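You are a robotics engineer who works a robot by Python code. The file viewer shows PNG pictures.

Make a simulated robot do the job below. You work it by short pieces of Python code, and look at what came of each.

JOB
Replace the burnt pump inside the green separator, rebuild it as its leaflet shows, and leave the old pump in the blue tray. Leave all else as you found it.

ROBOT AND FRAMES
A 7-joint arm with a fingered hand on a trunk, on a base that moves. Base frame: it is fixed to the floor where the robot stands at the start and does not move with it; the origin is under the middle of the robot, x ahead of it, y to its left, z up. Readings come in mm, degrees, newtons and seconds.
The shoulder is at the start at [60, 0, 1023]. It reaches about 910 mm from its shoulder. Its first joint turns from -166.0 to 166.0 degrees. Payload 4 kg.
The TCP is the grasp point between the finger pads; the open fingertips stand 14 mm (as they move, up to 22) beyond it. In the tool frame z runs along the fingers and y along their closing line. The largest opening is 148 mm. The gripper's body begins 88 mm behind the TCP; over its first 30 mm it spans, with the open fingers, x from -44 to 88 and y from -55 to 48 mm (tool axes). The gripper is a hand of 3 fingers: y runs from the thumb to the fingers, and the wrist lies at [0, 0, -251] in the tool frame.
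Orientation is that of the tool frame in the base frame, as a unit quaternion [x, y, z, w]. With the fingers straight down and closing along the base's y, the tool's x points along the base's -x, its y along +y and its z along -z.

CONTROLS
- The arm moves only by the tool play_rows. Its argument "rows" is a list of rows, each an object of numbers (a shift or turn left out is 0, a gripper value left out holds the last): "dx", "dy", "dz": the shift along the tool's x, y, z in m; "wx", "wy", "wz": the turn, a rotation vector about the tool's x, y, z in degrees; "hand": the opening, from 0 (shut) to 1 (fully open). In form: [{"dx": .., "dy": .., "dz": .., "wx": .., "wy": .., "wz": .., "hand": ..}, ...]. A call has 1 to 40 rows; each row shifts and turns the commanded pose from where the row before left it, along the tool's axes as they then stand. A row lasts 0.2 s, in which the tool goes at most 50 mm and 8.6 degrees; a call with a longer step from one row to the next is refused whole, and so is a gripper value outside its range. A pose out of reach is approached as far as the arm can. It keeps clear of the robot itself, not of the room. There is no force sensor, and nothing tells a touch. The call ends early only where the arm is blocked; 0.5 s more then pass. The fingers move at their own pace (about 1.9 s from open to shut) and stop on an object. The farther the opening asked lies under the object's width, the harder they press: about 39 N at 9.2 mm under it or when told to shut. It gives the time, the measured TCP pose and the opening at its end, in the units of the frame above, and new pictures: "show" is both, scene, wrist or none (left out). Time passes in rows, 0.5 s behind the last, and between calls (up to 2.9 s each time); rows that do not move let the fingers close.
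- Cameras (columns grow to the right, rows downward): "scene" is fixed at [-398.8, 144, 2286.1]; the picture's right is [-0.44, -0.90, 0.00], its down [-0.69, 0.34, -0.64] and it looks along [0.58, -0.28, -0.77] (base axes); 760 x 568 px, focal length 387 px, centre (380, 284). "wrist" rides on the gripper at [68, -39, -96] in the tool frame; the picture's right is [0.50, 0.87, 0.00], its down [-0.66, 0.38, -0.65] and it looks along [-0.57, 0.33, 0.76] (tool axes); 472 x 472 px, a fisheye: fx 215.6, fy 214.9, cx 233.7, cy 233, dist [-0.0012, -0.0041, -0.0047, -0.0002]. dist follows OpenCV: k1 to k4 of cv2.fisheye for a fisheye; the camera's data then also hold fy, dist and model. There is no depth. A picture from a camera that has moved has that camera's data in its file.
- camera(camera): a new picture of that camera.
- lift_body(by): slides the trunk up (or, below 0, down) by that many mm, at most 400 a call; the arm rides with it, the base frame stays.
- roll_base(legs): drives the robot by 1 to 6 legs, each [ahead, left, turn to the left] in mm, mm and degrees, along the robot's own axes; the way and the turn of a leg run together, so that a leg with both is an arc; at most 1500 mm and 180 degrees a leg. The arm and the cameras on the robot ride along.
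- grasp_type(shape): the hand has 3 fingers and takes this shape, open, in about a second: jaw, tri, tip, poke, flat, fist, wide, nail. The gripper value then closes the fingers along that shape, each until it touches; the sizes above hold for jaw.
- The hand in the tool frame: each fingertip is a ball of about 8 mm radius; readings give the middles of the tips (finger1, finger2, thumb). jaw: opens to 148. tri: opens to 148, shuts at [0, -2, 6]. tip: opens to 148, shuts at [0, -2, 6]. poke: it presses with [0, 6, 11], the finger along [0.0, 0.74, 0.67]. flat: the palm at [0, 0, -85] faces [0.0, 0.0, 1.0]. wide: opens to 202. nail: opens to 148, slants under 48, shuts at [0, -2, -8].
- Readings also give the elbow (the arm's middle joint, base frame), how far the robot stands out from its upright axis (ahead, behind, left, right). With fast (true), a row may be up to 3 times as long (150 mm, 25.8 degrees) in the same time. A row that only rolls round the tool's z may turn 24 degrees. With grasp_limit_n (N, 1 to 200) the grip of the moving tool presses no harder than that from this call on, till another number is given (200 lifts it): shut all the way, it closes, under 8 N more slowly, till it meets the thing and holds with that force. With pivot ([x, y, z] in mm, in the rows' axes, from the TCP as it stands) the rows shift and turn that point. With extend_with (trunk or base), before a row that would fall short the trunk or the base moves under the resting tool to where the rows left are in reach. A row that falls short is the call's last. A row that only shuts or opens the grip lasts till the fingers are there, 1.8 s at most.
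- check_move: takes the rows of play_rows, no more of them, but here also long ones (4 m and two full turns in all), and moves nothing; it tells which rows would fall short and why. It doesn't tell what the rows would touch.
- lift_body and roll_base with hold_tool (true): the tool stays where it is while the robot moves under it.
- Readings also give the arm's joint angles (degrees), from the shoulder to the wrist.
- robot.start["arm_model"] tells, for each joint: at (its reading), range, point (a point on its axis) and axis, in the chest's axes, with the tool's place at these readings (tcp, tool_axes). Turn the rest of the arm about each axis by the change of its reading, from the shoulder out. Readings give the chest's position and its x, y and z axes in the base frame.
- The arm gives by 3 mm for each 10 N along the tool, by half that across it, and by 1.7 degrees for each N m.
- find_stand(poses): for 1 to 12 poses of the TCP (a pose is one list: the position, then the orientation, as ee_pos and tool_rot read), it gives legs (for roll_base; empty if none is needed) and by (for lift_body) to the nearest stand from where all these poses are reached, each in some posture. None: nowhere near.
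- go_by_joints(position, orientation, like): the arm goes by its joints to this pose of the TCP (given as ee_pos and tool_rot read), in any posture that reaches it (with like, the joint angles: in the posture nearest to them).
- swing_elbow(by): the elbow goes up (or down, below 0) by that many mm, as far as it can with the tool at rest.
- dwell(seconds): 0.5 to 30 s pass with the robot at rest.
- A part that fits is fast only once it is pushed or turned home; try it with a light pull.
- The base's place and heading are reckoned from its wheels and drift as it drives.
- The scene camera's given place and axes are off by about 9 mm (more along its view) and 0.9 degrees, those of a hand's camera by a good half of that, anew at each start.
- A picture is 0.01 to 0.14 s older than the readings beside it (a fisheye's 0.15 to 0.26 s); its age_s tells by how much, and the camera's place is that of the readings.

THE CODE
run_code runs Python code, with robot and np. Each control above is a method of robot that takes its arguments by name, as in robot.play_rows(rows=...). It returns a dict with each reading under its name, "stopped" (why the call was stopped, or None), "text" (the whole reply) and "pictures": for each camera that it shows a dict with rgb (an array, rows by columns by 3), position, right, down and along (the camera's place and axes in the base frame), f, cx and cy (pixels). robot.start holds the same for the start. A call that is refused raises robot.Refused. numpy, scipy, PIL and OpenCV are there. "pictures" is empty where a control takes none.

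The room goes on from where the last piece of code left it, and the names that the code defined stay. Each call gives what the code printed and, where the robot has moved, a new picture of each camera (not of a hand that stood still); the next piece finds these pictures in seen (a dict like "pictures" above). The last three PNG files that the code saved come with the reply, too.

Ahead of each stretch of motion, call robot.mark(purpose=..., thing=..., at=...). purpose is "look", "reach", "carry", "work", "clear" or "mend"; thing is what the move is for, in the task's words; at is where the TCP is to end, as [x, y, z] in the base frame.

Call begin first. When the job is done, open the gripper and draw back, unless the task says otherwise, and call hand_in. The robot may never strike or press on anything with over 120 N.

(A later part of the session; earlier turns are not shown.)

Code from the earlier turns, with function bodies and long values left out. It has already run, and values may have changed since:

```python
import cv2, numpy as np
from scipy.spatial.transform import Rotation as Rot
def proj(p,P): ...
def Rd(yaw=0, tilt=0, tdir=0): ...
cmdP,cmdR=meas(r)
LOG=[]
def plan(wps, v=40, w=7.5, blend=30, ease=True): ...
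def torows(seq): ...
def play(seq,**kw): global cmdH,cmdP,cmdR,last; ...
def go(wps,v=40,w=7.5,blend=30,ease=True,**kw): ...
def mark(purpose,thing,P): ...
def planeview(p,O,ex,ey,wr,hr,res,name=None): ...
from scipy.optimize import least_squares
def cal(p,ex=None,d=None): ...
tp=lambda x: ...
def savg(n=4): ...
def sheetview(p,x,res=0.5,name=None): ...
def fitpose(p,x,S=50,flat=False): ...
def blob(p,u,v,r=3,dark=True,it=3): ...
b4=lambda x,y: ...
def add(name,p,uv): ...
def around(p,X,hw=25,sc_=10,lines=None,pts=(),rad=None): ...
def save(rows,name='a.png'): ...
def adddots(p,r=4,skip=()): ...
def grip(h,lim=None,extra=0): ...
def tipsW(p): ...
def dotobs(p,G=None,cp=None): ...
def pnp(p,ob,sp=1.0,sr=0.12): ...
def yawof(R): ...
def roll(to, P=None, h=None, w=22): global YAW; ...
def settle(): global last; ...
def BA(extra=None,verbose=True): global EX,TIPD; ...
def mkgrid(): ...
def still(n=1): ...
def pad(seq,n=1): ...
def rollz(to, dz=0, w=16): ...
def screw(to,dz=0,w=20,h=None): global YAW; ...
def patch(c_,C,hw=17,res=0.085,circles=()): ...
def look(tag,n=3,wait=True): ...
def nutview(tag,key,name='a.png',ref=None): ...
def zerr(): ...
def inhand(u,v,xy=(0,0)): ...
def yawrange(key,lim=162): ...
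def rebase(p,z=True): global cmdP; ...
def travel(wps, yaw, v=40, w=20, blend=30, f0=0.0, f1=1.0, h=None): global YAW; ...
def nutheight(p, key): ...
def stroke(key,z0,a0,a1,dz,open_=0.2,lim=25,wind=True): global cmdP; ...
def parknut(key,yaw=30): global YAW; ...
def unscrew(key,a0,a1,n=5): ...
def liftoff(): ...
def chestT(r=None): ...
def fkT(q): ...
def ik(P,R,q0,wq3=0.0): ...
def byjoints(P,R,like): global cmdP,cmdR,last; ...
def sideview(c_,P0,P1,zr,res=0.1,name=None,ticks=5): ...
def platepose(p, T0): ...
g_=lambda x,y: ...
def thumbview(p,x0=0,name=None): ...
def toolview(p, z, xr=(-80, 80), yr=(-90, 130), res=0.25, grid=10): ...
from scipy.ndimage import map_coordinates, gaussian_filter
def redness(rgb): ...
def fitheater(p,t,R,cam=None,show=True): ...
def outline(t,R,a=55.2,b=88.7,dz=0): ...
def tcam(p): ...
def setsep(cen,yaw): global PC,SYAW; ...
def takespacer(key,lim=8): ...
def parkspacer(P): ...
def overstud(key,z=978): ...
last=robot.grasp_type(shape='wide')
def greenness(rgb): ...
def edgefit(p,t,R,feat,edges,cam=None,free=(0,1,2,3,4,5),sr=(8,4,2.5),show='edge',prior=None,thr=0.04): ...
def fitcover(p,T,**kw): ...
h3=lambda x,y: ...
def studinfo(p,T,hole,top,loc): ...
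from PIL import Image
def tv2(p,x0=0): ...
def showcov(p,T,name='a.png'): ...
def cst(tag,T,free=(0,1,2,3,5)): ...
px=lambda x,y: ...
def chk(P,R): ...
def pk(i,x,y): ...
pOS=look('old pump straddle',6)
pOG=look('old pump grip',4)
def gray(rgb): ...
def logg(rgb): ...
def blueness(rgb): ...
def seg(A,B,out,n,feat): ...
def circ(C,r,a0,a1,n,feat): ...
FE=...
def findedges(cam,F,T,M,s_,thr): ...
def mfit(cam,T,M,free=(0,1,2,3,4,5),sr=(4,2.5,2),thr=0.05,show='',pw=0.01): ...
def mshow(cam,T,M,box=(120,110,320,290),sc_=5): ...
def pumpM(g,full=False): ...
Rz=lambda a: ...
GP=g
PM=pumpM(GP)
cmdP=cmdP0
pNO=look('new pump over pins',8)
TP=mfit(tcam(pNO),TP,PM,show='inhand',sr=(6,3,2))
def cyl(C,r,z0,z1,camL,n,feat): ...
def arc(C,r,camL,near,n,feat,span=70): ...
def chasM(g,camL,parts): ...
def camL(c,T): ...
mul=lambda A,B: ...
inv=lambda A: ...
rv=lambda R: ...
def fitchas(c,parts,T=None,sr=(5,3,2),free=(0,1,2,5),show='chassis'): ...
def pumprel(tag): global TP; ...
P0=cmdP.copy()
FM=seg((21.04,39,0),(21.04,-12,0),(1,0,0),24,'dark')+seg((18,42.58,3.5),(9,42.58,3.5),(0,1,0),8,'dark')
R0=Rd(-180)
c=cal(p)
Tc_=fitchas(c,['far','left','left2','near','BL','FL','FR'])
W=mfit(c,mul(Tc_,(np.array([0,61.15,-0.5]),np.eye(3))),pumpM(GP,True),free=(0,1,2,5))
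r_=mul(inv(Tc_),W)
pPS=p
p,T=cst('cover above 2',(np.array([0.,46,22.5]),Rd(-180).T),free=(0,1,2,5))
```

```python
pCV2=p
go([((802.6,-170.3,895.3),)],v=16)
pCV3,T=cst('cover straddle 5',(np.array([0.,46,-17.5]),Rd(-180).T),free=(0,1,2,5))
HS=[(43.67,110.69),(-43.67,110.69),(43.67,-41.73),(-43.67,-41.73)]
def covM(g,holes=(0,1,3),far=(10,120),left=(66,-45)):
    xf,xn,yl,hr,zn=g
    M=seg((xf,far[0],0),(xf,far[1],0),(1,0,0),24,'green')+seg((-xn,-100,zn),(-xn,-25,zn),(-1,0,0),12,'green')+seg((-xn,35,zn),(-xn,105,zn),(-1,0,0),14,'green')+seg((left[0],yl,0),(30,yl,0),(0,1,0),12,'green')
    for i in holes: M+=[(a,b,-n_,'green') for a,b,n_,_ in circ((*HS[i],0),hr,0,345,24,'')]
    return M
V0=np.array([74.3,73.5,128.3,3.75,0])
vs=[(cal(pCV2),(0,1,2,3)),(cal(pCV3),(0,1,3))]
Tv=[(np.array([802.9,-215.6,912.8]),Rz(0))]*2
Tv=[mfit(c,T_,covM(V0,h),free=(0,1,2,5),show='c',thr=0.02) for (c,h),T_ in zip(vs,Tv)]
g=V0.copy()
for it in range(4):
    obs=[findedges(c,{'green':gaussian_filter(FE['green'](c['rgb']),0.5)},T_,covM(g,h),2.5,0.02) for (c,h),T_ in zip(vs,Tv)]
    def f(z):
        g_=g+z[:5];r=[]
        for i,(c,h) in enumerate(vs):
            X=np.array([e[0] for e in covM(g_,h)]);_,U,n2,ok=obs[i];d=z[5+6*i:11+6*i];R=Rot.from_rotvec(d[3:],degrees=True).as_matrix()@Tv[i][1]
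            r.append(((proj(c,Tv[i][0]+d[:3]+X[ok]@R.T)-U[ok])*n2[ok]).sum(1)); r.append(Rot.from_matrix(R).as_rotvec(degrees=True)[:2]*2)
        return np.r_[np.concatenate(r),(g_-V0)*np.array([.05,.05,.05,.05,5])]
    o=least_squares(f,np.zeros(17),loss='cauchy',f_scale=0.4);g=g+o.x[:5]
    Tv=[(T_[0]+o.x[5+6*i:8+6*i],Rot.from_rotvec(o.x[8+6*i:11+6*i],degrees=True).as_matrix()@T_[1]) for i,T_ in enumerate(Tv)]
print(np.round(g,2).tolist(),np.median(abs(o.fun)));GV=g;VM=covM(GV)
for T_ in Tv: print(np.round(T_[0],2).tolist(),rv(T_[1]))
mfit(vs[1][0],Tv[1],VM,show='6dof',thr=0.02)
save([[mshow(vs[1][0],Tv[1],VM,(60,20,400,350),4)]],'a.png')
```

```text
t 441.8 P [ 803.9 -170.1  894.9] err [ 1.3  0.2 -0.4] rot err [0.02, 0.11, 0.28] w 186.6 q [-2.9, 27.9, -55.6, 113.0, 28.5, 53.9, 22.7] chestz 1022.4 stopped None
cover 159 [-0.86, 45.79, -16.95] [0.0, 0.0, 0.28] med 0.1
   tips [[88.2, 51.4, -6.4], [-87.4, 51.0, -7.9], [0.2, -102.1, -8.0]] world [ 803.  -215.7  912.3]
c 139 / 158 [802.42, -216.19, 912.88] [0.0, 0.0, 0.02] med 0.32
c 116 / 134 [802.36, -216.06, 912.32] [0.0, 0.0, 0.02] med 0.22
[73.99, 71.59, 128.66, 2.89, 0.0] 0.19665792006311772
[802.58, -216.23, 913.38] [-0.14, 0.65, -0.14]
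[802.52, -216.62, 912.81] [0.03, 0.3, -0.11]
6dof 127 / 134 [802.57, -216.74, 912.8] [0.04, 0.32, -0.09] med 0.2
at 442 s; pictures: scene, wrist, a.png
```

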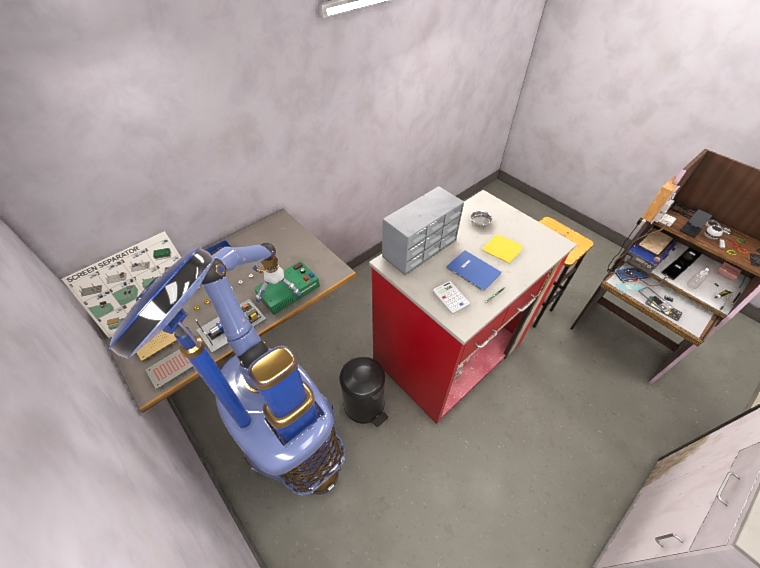

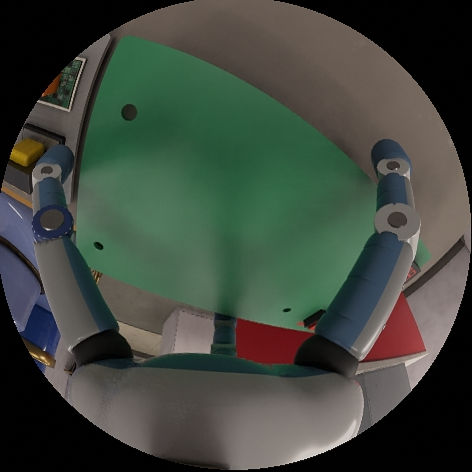

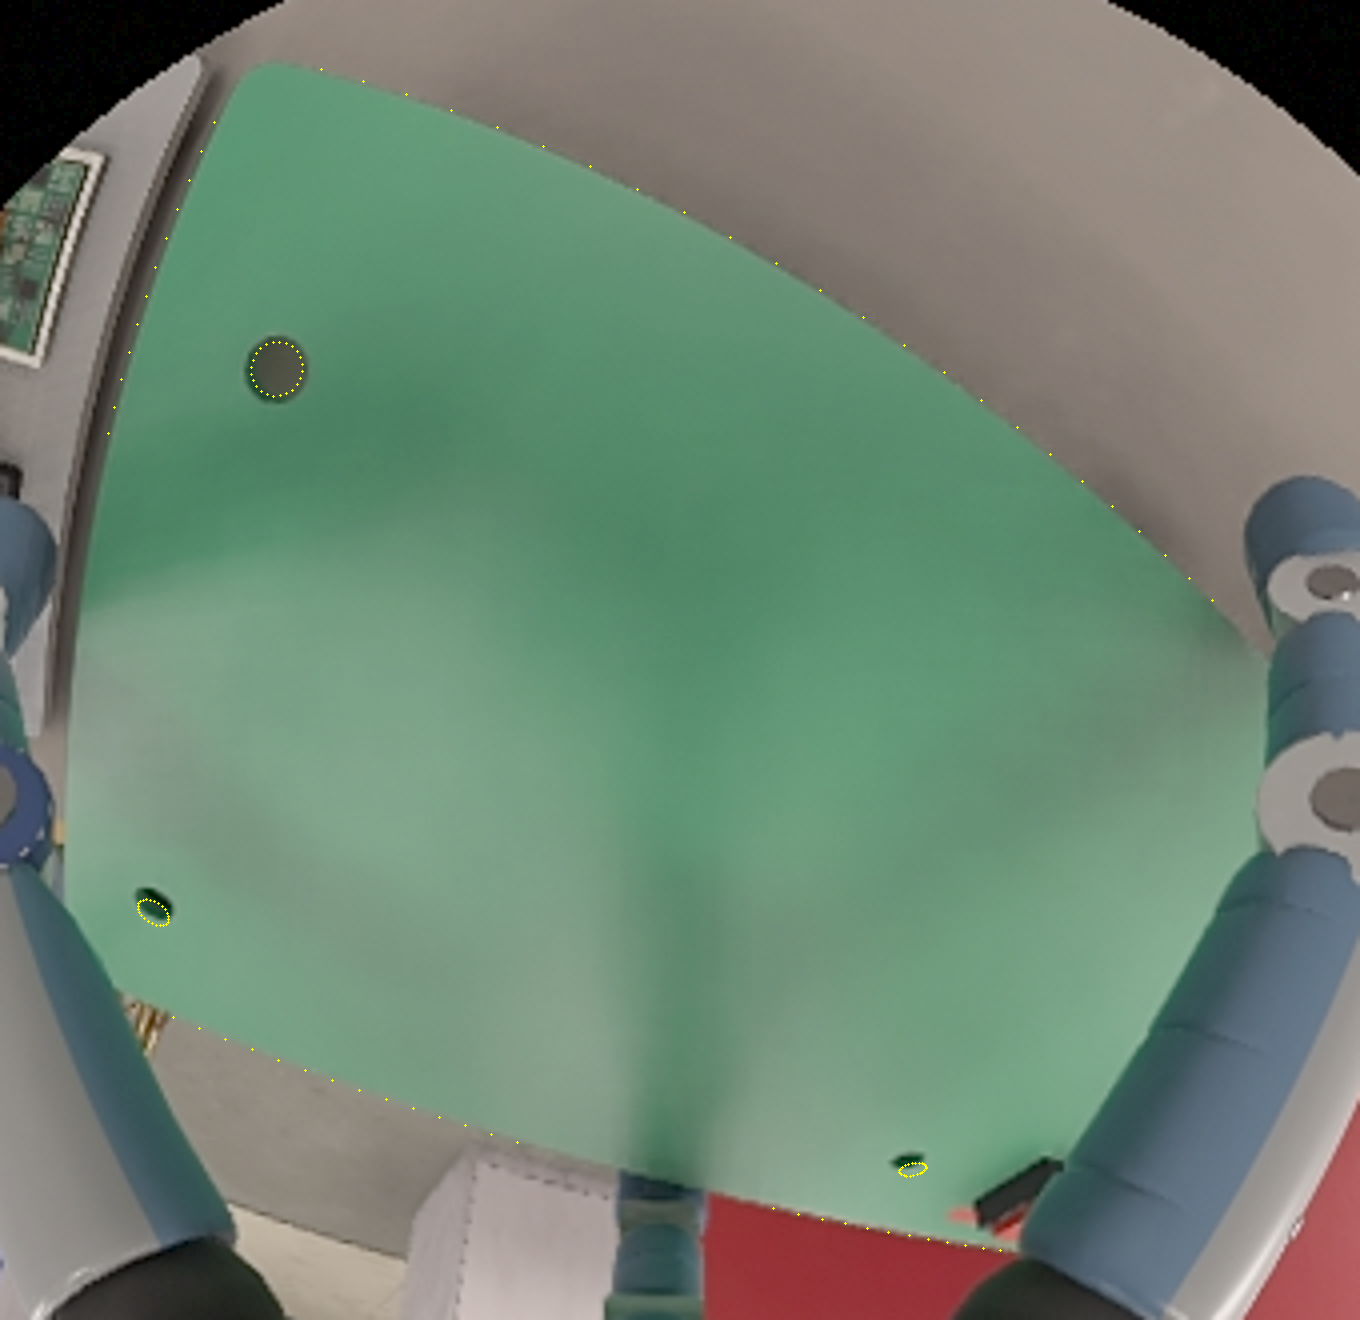

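```python
FE['gr']=lambda im:(im[...,1].astype(float)-im[...,0])/60
FE['ldark']=lambda im:-im[...,1].astype(float)/100
def covM(g,holes=(0,1,3),far=(10,120),left=(66,-45)):
    xf,xn,yl,hr,zn=g
    M=seg((xf,far[0],0),(xf,far[1],0),(1,0,0),24,'gr')+seg((-xn,-100,zn),(-xn,-25,zn),(-1,0,0),12,'gr')+seg((-xn,35,zn),(-xn,105,zn),(-1,0,0),14,'gr')+seg((left[0],yl,0),(30,yl,0),(0,1,0),12,'gr')
    for i in holes: M+=circ((*HS[i],0),hr,0,345,24,'ldark')
    return M
Tv=[(np.array([802.9,-215.6,912.8]),Rz(0))]*2
Tv=[mfit(c,T_,covM(V0,h),free=(0,1,2,5),show='c',thr=0.02) for (c,h),T_ in zip(vs,Tv)]
g=V0.copy()
for it in range(4):
    obs=[findedges(c,{k:gaussian_filter(FE[k](c['rgb']),0.5) for k in ('gr','ldark')},T_,covM(g,h),2.5,0.02) for (c,h),T_ in zip(vs,Tv)]
    o=least_squares(f,np.zeros(17),loss='cauchy',f_scale=0.4);g=g+o.x[:5]
    Tv=[(T_[0]+o.x[5+6*i:8+6*i],Rot.from_rotvec(o.x[8+6*i:11+6*i],degrees=True).as_matrix()@T_[1]) for i,T_ in enumerate(Tv)]
print(np.round(g,2).tolist(),np.median(abs(o.fun)));GV=g;VM=covM(GV)
for T_ in Tv: print(np.round(T_[0],2).tolist(),rv(T_[1]))
mfit(vs[1][0],Tv[1],VM,show='6dof',thr=0.02)
save([[mshow(vs[1][0],Tv[1],VM,(60,20,400,350),4)]],'a.png')
for tag in ('cover g4 39N','cover high','cover parked'):
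    q=[x for x in LOG if x['tag']==tag][0];T_=fitcover(q,(np.array([0,53,-12.]),Rd(-180).T),free=(0,1,2,3,5));T_=mfit(tcam(q),T_,covM(GV,(0,1,3) if 'g4' not in tag else ()),thr=0.02);print(tag,np.round(T_[0],2).tolist(),rv(Rd(-180)@T_[1]))
```

```text
c 158 / 158 [801.81, -215.71, 911.04] [0.0, 0.0, -0.19] med 0.22
c 134 / 134 [801.93, -216.02, 911.18] [0.0, 0.0, -0.13] med 0.14
[74.34, 74.27, 128.38, 3.58, 0.0] 0.07253295501297828
[801.8, -215.77, 910.81] [0.06, -0.07, -0.18]
[801.91, -216.06, 910.96] [0.07, -0.07, -0.13]
6dof 134 / 134 [801.9, -216.07, 910.97] [0.07, -0.08, -0.14] med 0.08
cover 141 [-0.32, 51.77, -14.32] [-0.67, -0.0, 0.24] med 0.16
cover g4 39N [-1.33, 52.08, -13.12] [-0.34, -0.01, -0.26]
cover 149 [-0.18, 53.28, -11.42] [-0.15, -0.0, 0.15] med 0.18
cover high [-1.4, 54.47, -11.63] [0.21, -1.25, -0.32]
cover 154 [0.23, 53.51, -10.32] [0.34, -0.0, -0.08] med 0.21
cover parked [-1.27, 55.14, -10.81] [0.7, -1.79, -0.28]
at 442 s; pictures: a.png
```

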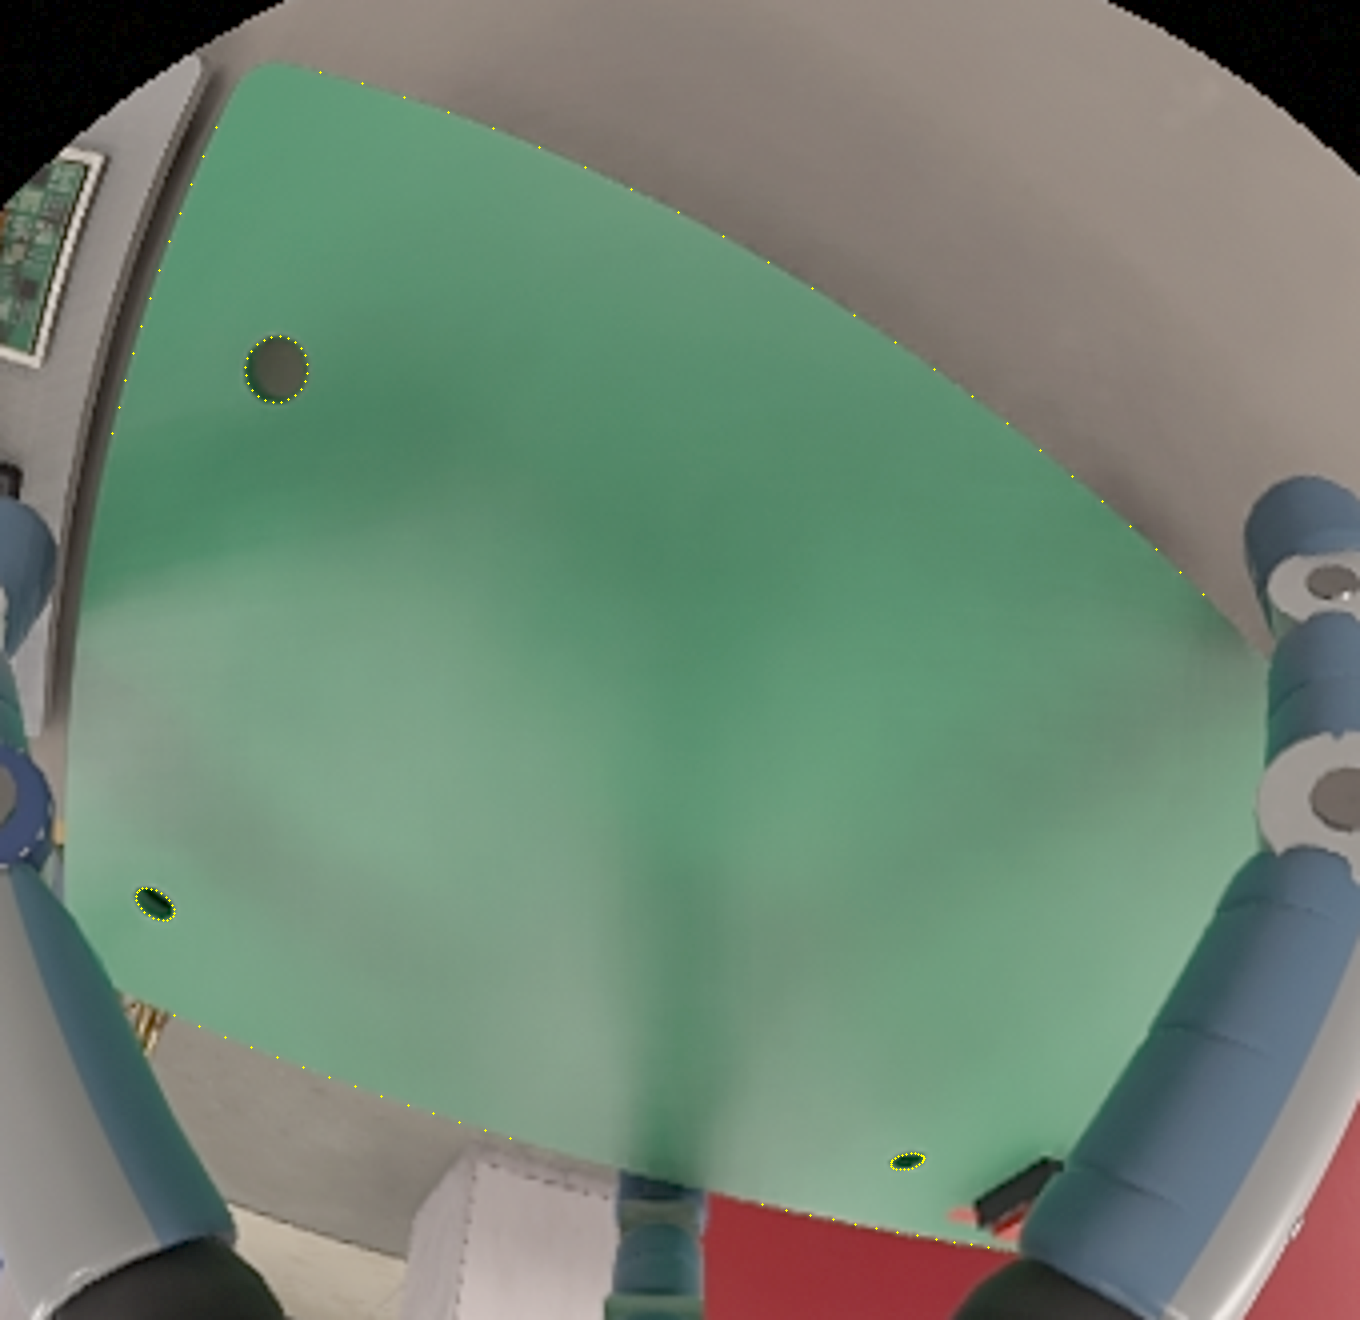

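```python
def covst(tag,T,M=None,n=3,sr=(6,3,2)):
    p=look(tag,n);T=mfit(tcam(p),T,M or VM,thr=0.02,sr=sr);c=cal(p);W=mul((c['P'],c['R']),T)
    print(tag,'inhand',np.round(T[0],2).tolist(),rv(Rd(-180)@T[1]),'n',int(mfit.last[2].sum()),'world',np.round(W[0],2).tolist(),rv(W[1]),'tips',last['fingertips']);return p,T,W
play([(np.array([800.7,-170.3,893.8]),cmdR,0.9)],grasp_limit_n=12)
grip(0,12)
p,TV,W=covst('cover g5',(np.array([0.,47,-16.]),Rd(-180).T))
```

```text
t 443.0 P [ 801.9 -170.9  894.2] err [ 1.2 -0.6  0.4] rot err [-0.0, 0.0, 0.28] w 184.5 q [-2.9, 27.7, -55.6, 113.3, 28.5, 53.6, 22.5] chestz 1022.4 stopped None
t 443.6 P [ 800.5 -170.2  896.6] err [-0.2  0.1  2.8] rot err [-0.11, 0.02, 0.28] w 178.9 q [-3.0, 27.6, -55.7, 113.3, 28.4, 53.6, 22.6] chestz 1022.4 stopped None
tips [[83.2, 46.8, -2.5], [-82.0, 45.9, -2.9], [0.0, -91.5, -0.9]] r [95.5 94.  91.5] mid [ 0.4  0.4 -2.1]
cover g5 inhand [0.06, 45.81, -15.2] [0.27, -0.0, -0.37] n 134 world [801.52, -216.52, 910.5] [0.07, -0.04, -0.15] tips [[83.2, 46.8, -2.5], [-82.0, 45.9, -2.9], [0.0, -91.5, -0.9]]
at 444 s; pictures: scene, wrist
```

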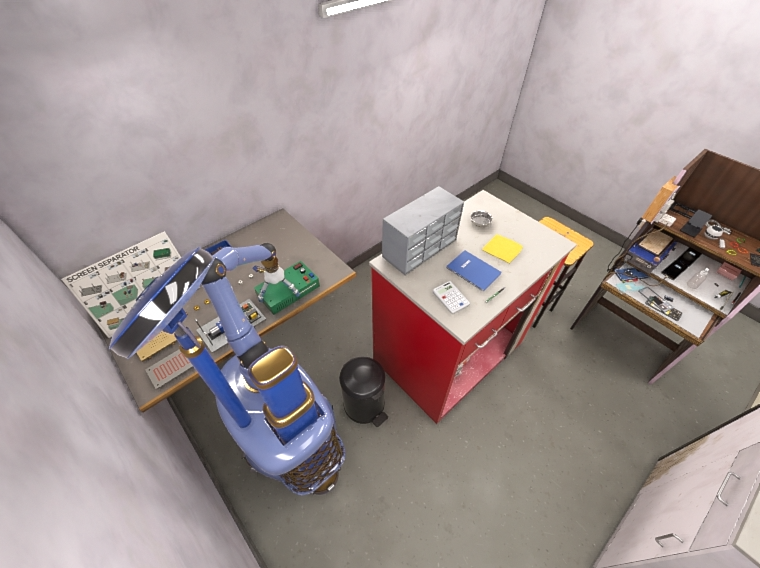

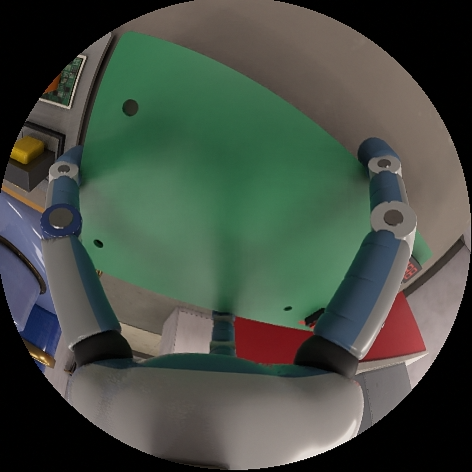

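```python
play([(np.array([800.7,v_,893.3]),cmdR,0) for v_ in (-168.8,-167.3,-166.3)],grasp_limit_n=200)
print(last['fingertips'])
mark('carry','cover',(802,136,909))
play([(np.array(x,float),cmdR,0) for x in [(800.7,-164.5,893.5),(800.7,-163,895),(800.7,-163,898),(800.7,-163,903),(800.7,-163,909)]])
p,TV,W=covst('cover g5 up',(np.array([0.,53,-13.]),Rd(-180).T),sr=(8,4,2))
save([[mshow(tcam(p),TV,VM,(60,20,400,350),3)]],'a.png')
```

```text
t 445.2 P [ 801.3 -165.8  895.9] err [0.6 0.5 2.6] rot err [0.91, -0.13, 0.17] w 148.6 q [-3.0, 27.4, -55.5, 113.4, 28.6, 54.5, 22.7] chestz 1022.4 stopped None
[[79.9, 39.3, -1.5], [-79.1, 38.2, -1.7], [-0.4, -80.4, 2.5]]
t 446.8 P [ 800.3 -163.1  910.6] err [-0.4 -0.1  1.6] rot err [0.23, -0.03, 0.28] w 148.4 q [-5.0, 25.5, -57.1, 113.2, 26.4, 55.4, 24.6] chestz 1022.4 stopped None
cover g5 up inhand [0.41, 54.03, -15.32] [-0.94, -0.01, -0.15] n 133 world [800.9, -217.38, 925.79] [-0.85, -0.09, -0.0] tips [[81.1, 40.3, -2.5], [-79.0, 38.8, -1.6], [-0.4, -80.4, 2.5]]
at 447 s; pictures: scene, wrist, a.png
```

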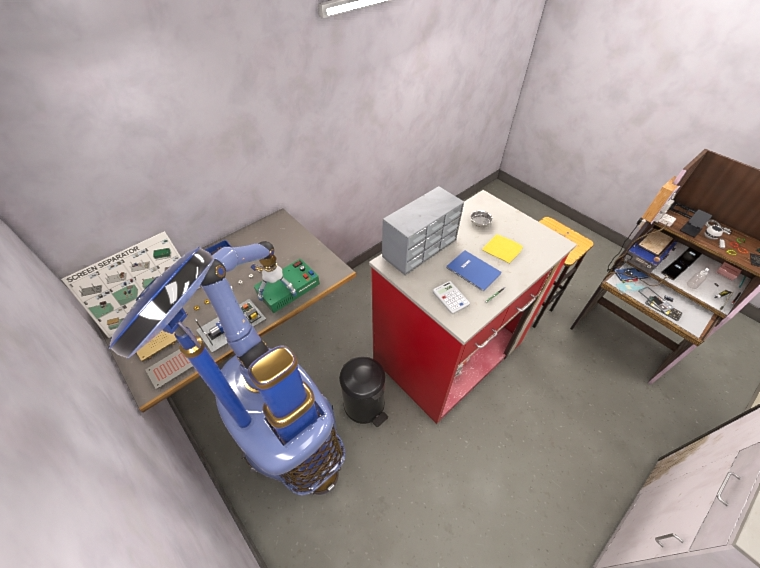

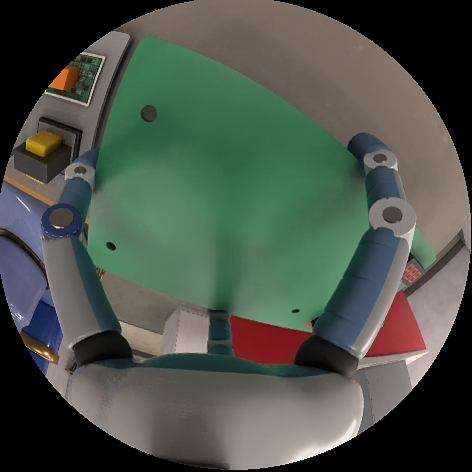

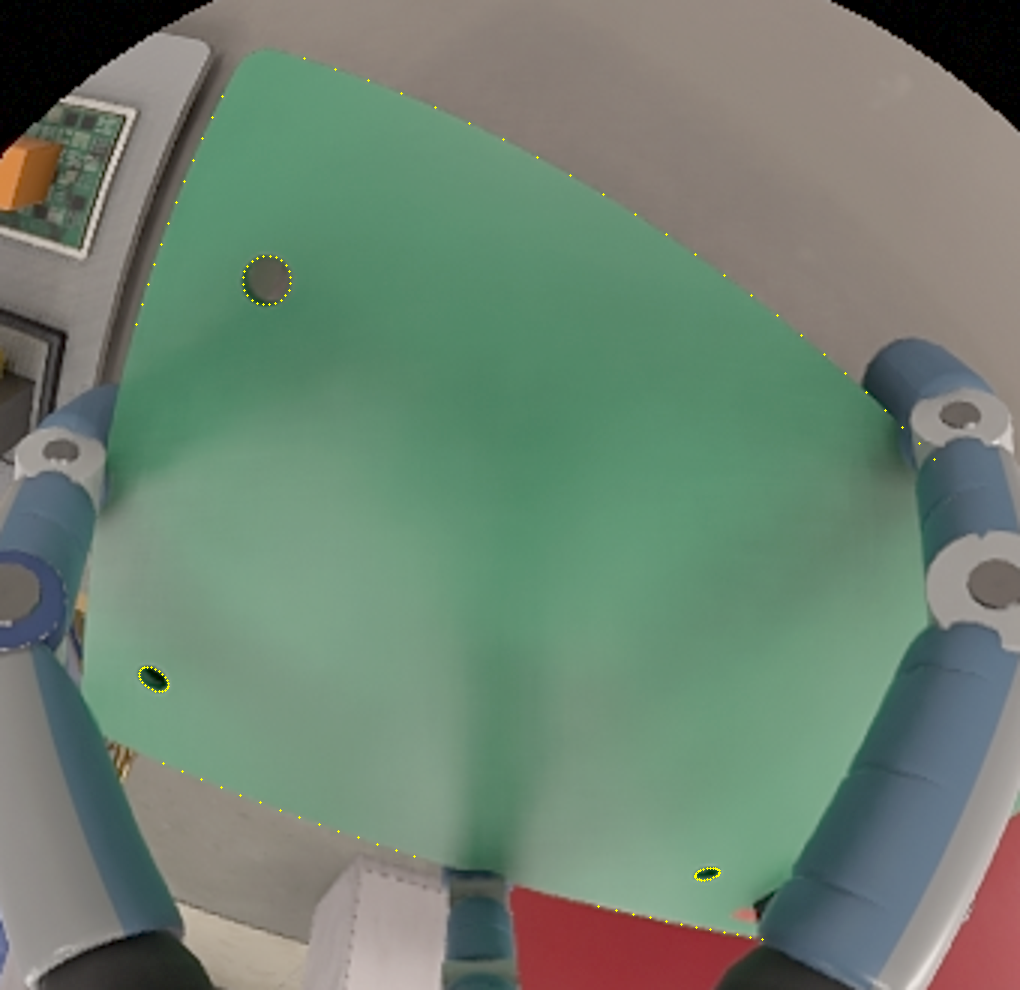

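```python
TCH=(np.array([801.95,81.35,860.7]),Rz(0.05))
goal=mul(mul(TCH,(np.array([0,0,106.5]),np.eye(3))),inv((TV[0]+[0,0.4,1],TV[1])))
print(goal[0],rv(goal[1]@R0.T))
mark('carry','cover',(goal[0][0],goal[0][1],906))
seq=plan([((801,-163,1026),),((goal[0][0],goal[0][1],1026),goal[1]),(goal[0]+[0,0,10],)],v=32,blend=18)+[(goal[0]+[0,0,3],goal[1],0),(goal[0],goal[1],0)]
print(len(seq),robot.check_move(rows=torows(seq))['text'][:40])
play(seq)
pVH,TV,W=covst('cover hover',TV,n=6)
rel=mul(inv(TCH),W);print('holes',[np.round(rel[0]+rel[1]@np.array([*h,-2])-np.array([*h,98]),2).tolist() for h in HS])
save([[mshow(tcam(pVH),TV,VM,(20,0,420,350),3)]],'a.png')
c=cal(pVH);S_=mul(TCH,(np.array([43.67,110.69,98]),np.eye(3)))[0]
save([[patch(c,S_,8,0.025,circles=(2.5,))]],'b.png')
```

```text
[801.3 136.  953.8] [0.94, 0.01, 0.2]
18 every row is in reach
fingertips at the 
t 451.4 P [798.7 135.3 953.1] err [-2.6 -0.7 -0.7] rot err [-0.38, -0.2, -0.03] w 148.4 q [-43.6, -4.5, -36.2, 128.8, -2.5, 54.7, 98.7] chestz 1022.4 stopped None
cover hover inhand [0.35, 54.19, -14.66] [-0.09, 0.03, -0.24] n 133 world [800.47, 81.44, 967.81] [0.5, -0.13, -0.14] tips [[79.7, 40.3, -1.6], [-79.0, 38.8, -1.6], [0.2, -81.0, 1.6]]
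holes [[-1.11, -0.05, 8.18], [-1.11, 0.25, 7.98], [-1.62, -0.04, 6.84], [-1.62, 0.25, 6.64]]
at 452 s; pictures: scene, wrist, a.png, b.png
```

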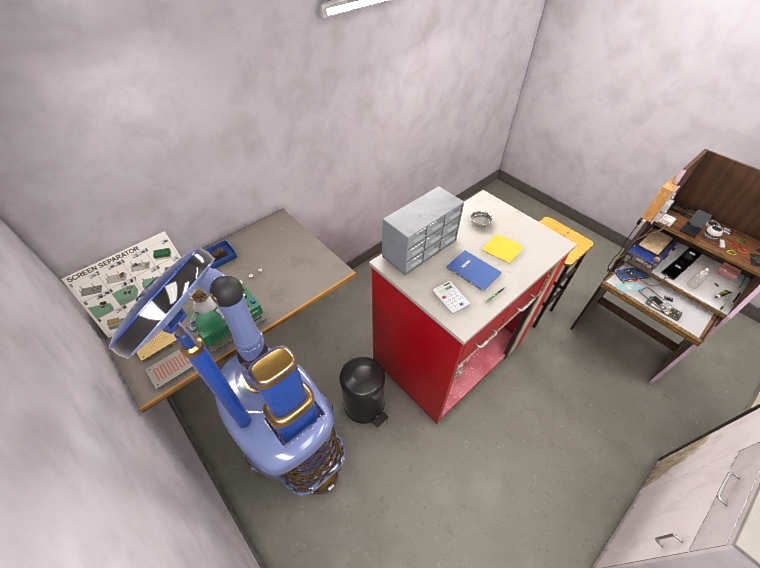

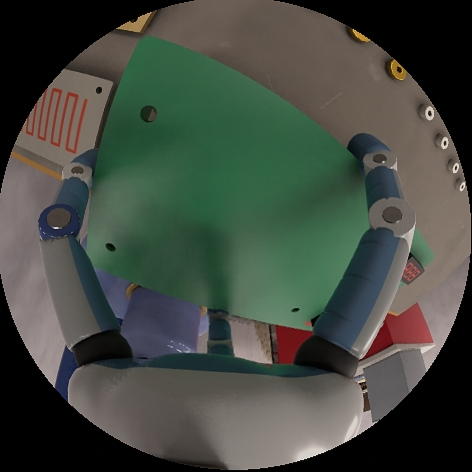

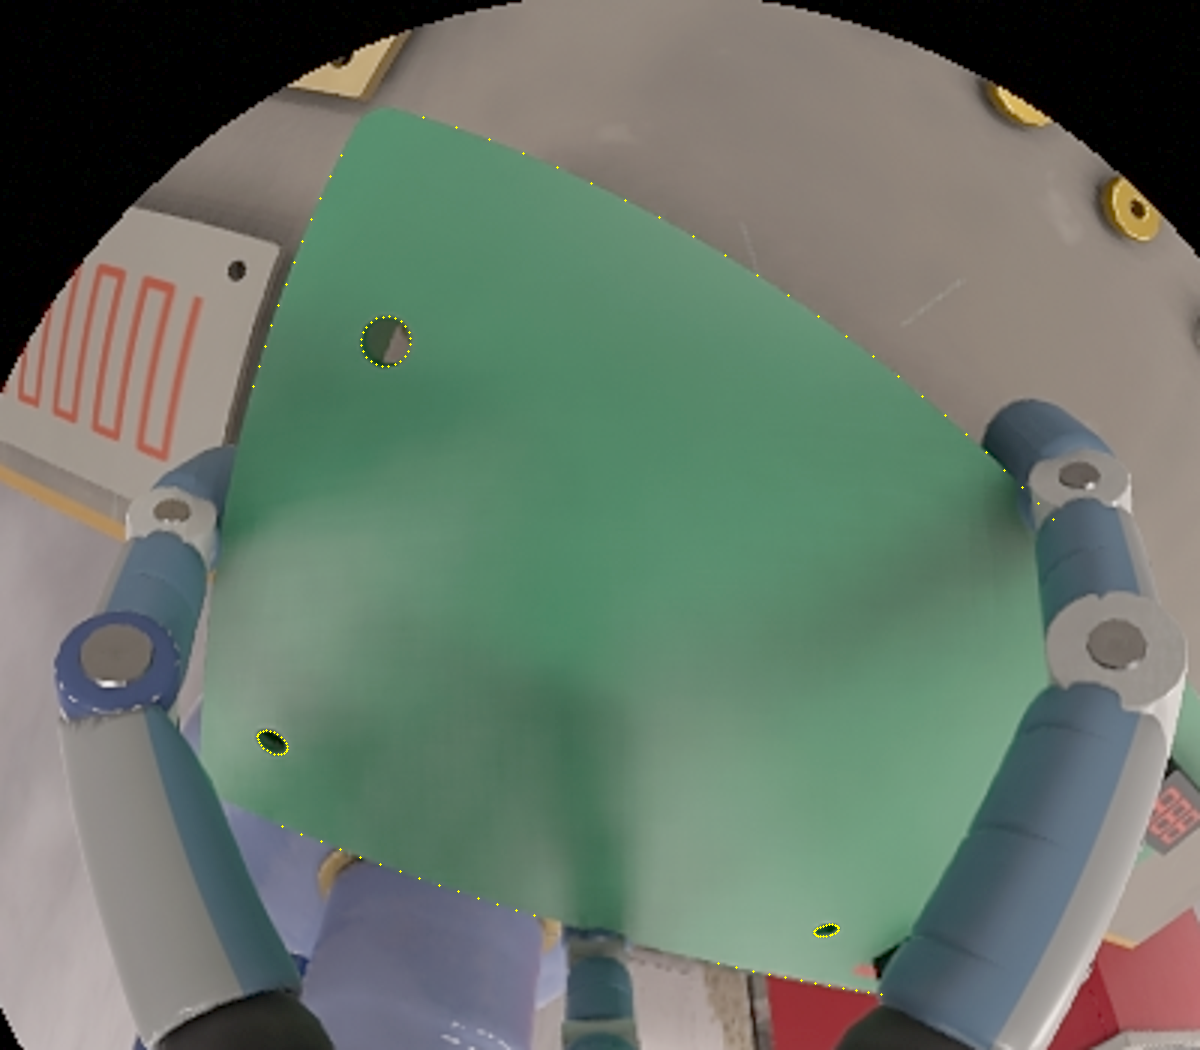

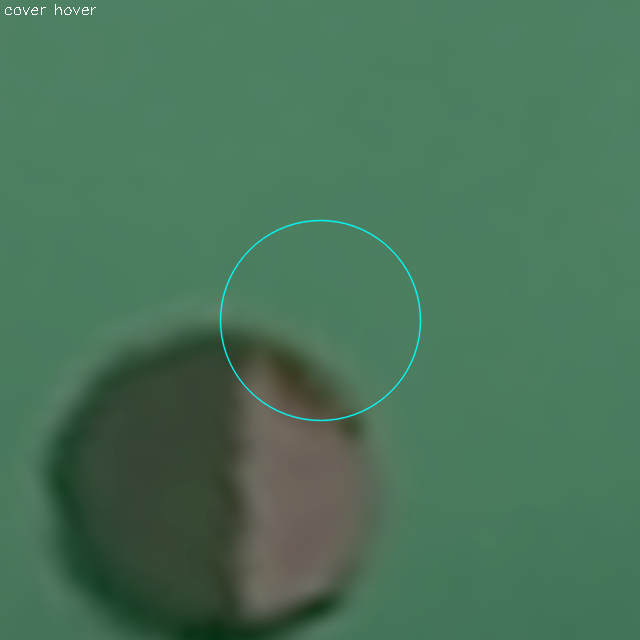

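```python
def chascam(p,parts):
    c=cal(p);T_=fitchas(c,parts,free=(0,1,2,3,4,5),show='');D=mul(TCH,inv(T_));return movecam(c,D)
def movecam(c,D):
    q=dict(c);q['position']=D[0]+D[1]@c['position'];q['P']=D[0]+D[1]@c['P'];q['R']=D[1]@c['R']
    for k in ('right','down','along'): q[k]=D[1]@c[k]
    return q
REF=[chascam(pPS,['far','left','left2','near','BL','FL','FR']),chascam(pNO,['far','far2','left','left2','right','BL','BR','pins'])]
def planeshift(cA,cB,C,hw,res=0.15):
    f=lambda c_:gaussian_filter(gray(planeview(c_,np.array(C,float),np.array([1,0,0.]),np.array([0,1,0.]),(-hw,hw),(-hw,hw),res)),2).astype(np.float32)
    A,B=f(cA),f(cB);m=int(3/res);r=cv2.matchTemplate(B,A[m:-m,m:-m],cv2.TM_CCOEFF_NORMED);_,mx,_,(x,y)=cv2.minMaxLoc(r)
    return np.array([(x-m)*res,-(y-m)*res]),mx
LM={'heaterBR':((817,283,863.5),9),'heaterFR':((729.5,283,863.5),8),'nut1':((996.3,53.5,858),15),'sp4':((993.3,-15.4,863),10),'sp3':((994.2,-70.1,863),10),'scratch':((907,70,850),18)}
c=cal(pVH);ims=[]
for k,(C,hw) in LM.items():
    print(k,[ (np.round(planeshift(r_,c,C,hw)[0],2).tolist(),round(planeshift(r_,c,C,hw)[1],2)) for r_ in REF])
save([[patch(x,np.array(C,float),18,0.12) for C,_ in LM.values()] for x in (REF[0],REF[1],c)],'a.png')
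```

```text
heaterBR [([-0.6, 0.45], 0.99), ([-0.45, 0.3], 0.99)]
heaterFR [([3.0, -3.0], 0.46), ([3.0, -3.0], 0.49)]
nut1 [([0.9, -1.8], 0.57), ([0.3, -1.65], 0.59)]
sp4 [([1.05, -2.55], 0.98), ([0.75, -2.4], 0.98)]
sp3 [([1.05, -3.0], 0.98), ([0.75, -3.0], 0.98)]
scratch [([0.45, -1.2], 0.87), ([0.0, -1.05], 0.83)]
at 452 s; pictures: a.png
```

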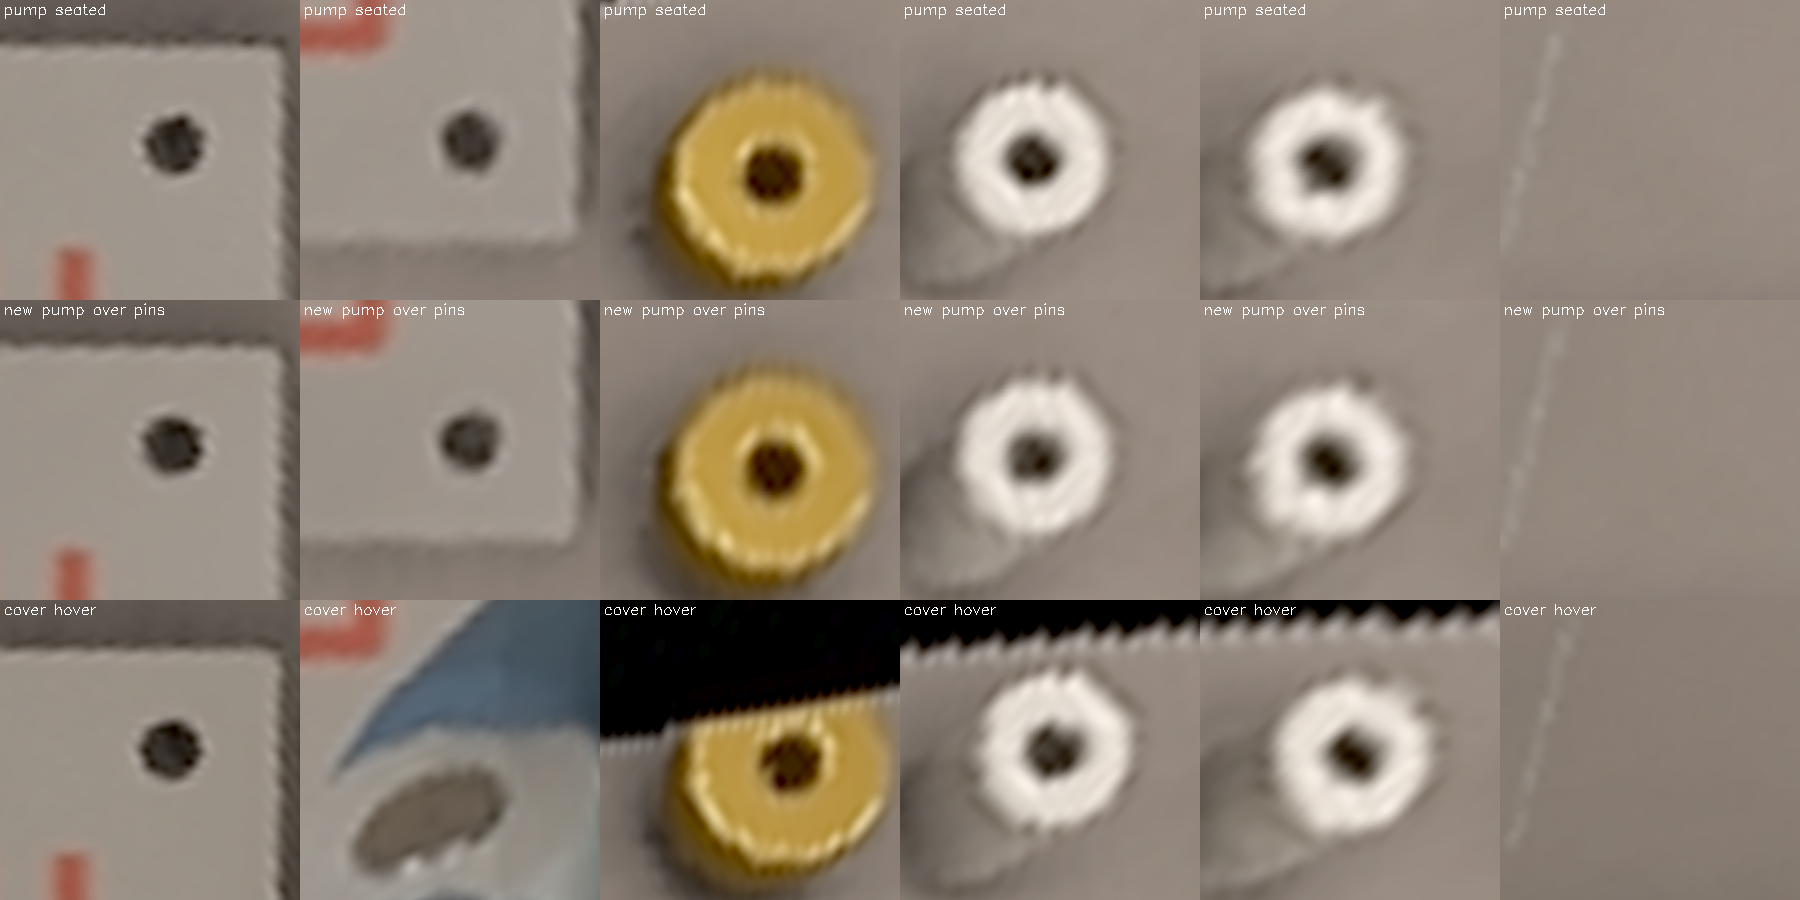

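```python
LM2={'heaterBR':((817,280.3,863.5),8),'sp4':((992,-13.3,863),11),'sp3':((992.5,-73,863),11),'scratch':((907,72,850),18),'heaterM':((790,300,863.5),12)}
def lmcorr(c,LMs=LM2):
    A=[];b=[]
    for k,(C,hw) in LMs.items():
        for r_ in REF:
            s_,q=planeshift(r_,c,C,hw)
            if q>0.8 and abs(s_).max()<2.95:
                d=np.array(C)-c['position'];h=-d[2];A+=[[-1,0,-d[0]/h],[0,-1,-d[1]/h]];b+=list(s_)
    x=np.linalg.lstsq(np.array(A),np.array(b),rcond=None)[0];print('lm corr',np.round(x,2).tolist(),len(b),'res',np.round(np.std(np.array(A)@x-b),2));return x
def holes(p,W,zs=-2):
    d=lmcorr(cal(p));rel=mul(inv(TCH),(W[0]+d,W[1]));H=np.array([rel[0]+rel[1]@np.array([*h,zs])-np.array([*h,98]) for h in HS]);print('holes',np.round(H,2).tolist());return H,rel,d
H,rel,d=holes(pVH,W)
Rn=Rot.from_rotvec([-0.5,0.1,0.19],degrees=True).as_matrix()
piv=mul(TCH,(np.array([0,34.5,106.]),np.eye(3)))[0]
Pn=piv+Rn@(cmdP-piv)-[*H.mean(0)[:2],0]
play([(Pn+[0,0,-1.5],Rn@cmdR,0),(Pn+[0,0,-3.5],Rn@cmdR,0)])
p,TV,W=covst('cover hover2',TV,n=6);H,rel,d=holes(p,W)
c=movecam(cal(p),(d,np.eye(3)));save([[patch(c,S_,8,0.025,circles=(2.5,))]],'b.png')
```

```text
lm corr [-0.03, 0.62, -1.56] 14 res 0.29
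holes [[-1.14, 0.58, 6.62], [-1.14, 0.87, 6.42], [-1.65, 0.58, 5.28], [-1.65, 0.87, 5.08]]
t 452.5 P [803.1 135.  949.4] err [ 0.4 -0.1 -0.7] rot err [-0.1, -0.16, 0.23] w 148.4 q [-43.4, -3.7, -36.4, 128.9, -2.3, 54.0, 97.7] chestz 1022.4 stopped None
cover hover2 inhand [0.36, 54.2, -14.65] [-0.09, 0.02, -0.23] n 133 world [803.47, 80.64, 963.63] [0.24, -0.05, 0.33] tips [[79.7, 40.3, -1.6], [-79.0, 38.8, -1.6], [0.2, -81.0, 1.6]]
lm corr [-0.11, 0.04, -0.7] 18 res 0.25
holes [[0.87, -0.44, 2.73], [0.87, -0.88, 2.66], [1.62, -0.44, 2.09], [1.62, -0.87, 2.02]]
at 453 s; pictures: scene, wrist, b.png
```

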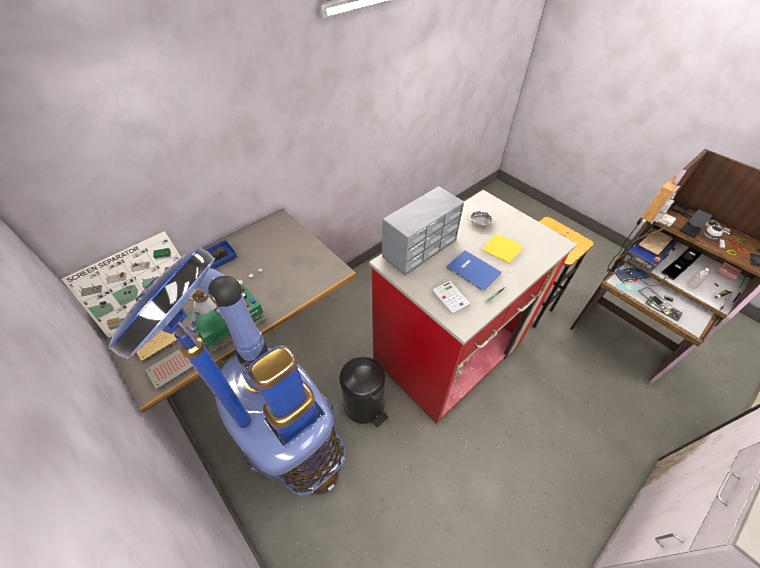

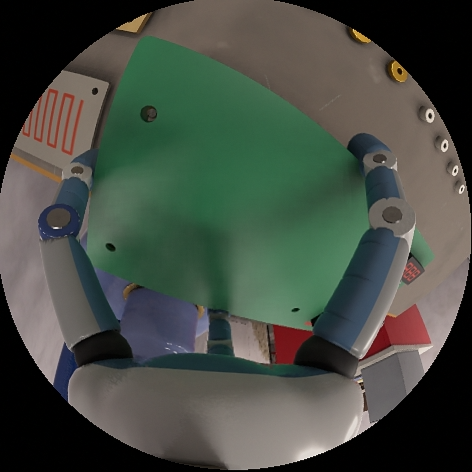

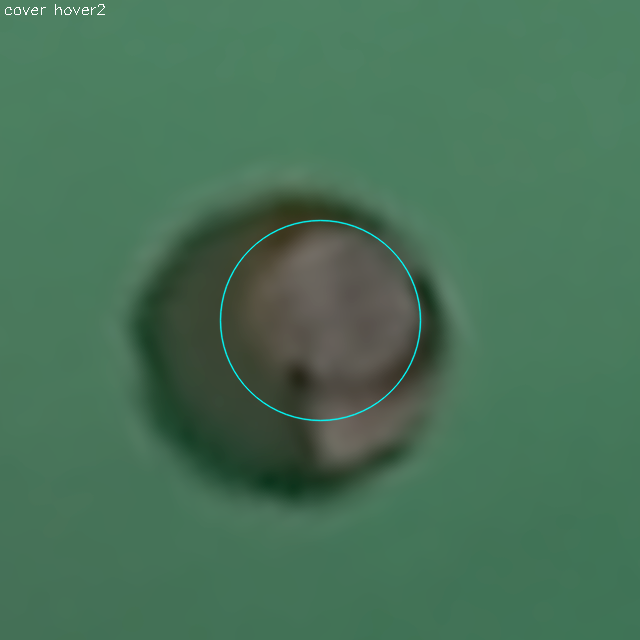

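```python
mark('work','cover',(802,135,906))
Rn=Rz(-0.12);Pn=piv+Rn@(cmdP-piv)+[-0.7,0.2,0];Rn=Rn@cmdR
play([(Pn+[0,0,z],Rn,0) for z in (-1,-2.5,-4,-6,-8.5)])
p,TV,W=covst('cover on studs',TV,n=3);H,rel,d=holes(p,W)
Image.fromarray(p['rgb']).resize((1180,1180),Image.BICUBIC).save('c.png')
```

```text
t 454.5 P [803.4 135.1 940.9] err [ 1.5 -0.2 -0.7] rot err [-0.11, -0.27, 0.24] w 148.4 q [-43.3, -2.9, -36.4, 129.9, -1.7, 52.2, 97.4] chestz 1022.4 stopped None
cover on studs inhand [0.46, 54.5, -15.13] [-0.29, -0.18, -0.16] n 118 world [803.18, 80.56, 956.23] [0.07, -0.32, 0.33] tips [[79.7, 40.3, -1.6], [-79.0, 38.8, -1.6], [0.2, -81.0, 1.6]]
lm corr [-0.64, 0.85, -1.49] 20 res 0.65
holes [[0.07, 0.26, -5.59], [0.08, -0.16, -6.08], [0.81, 0.26, -5.77], [0.81, -0.16, -6.26]]
at 455 s; pictures: scene, wrist, c.png
```

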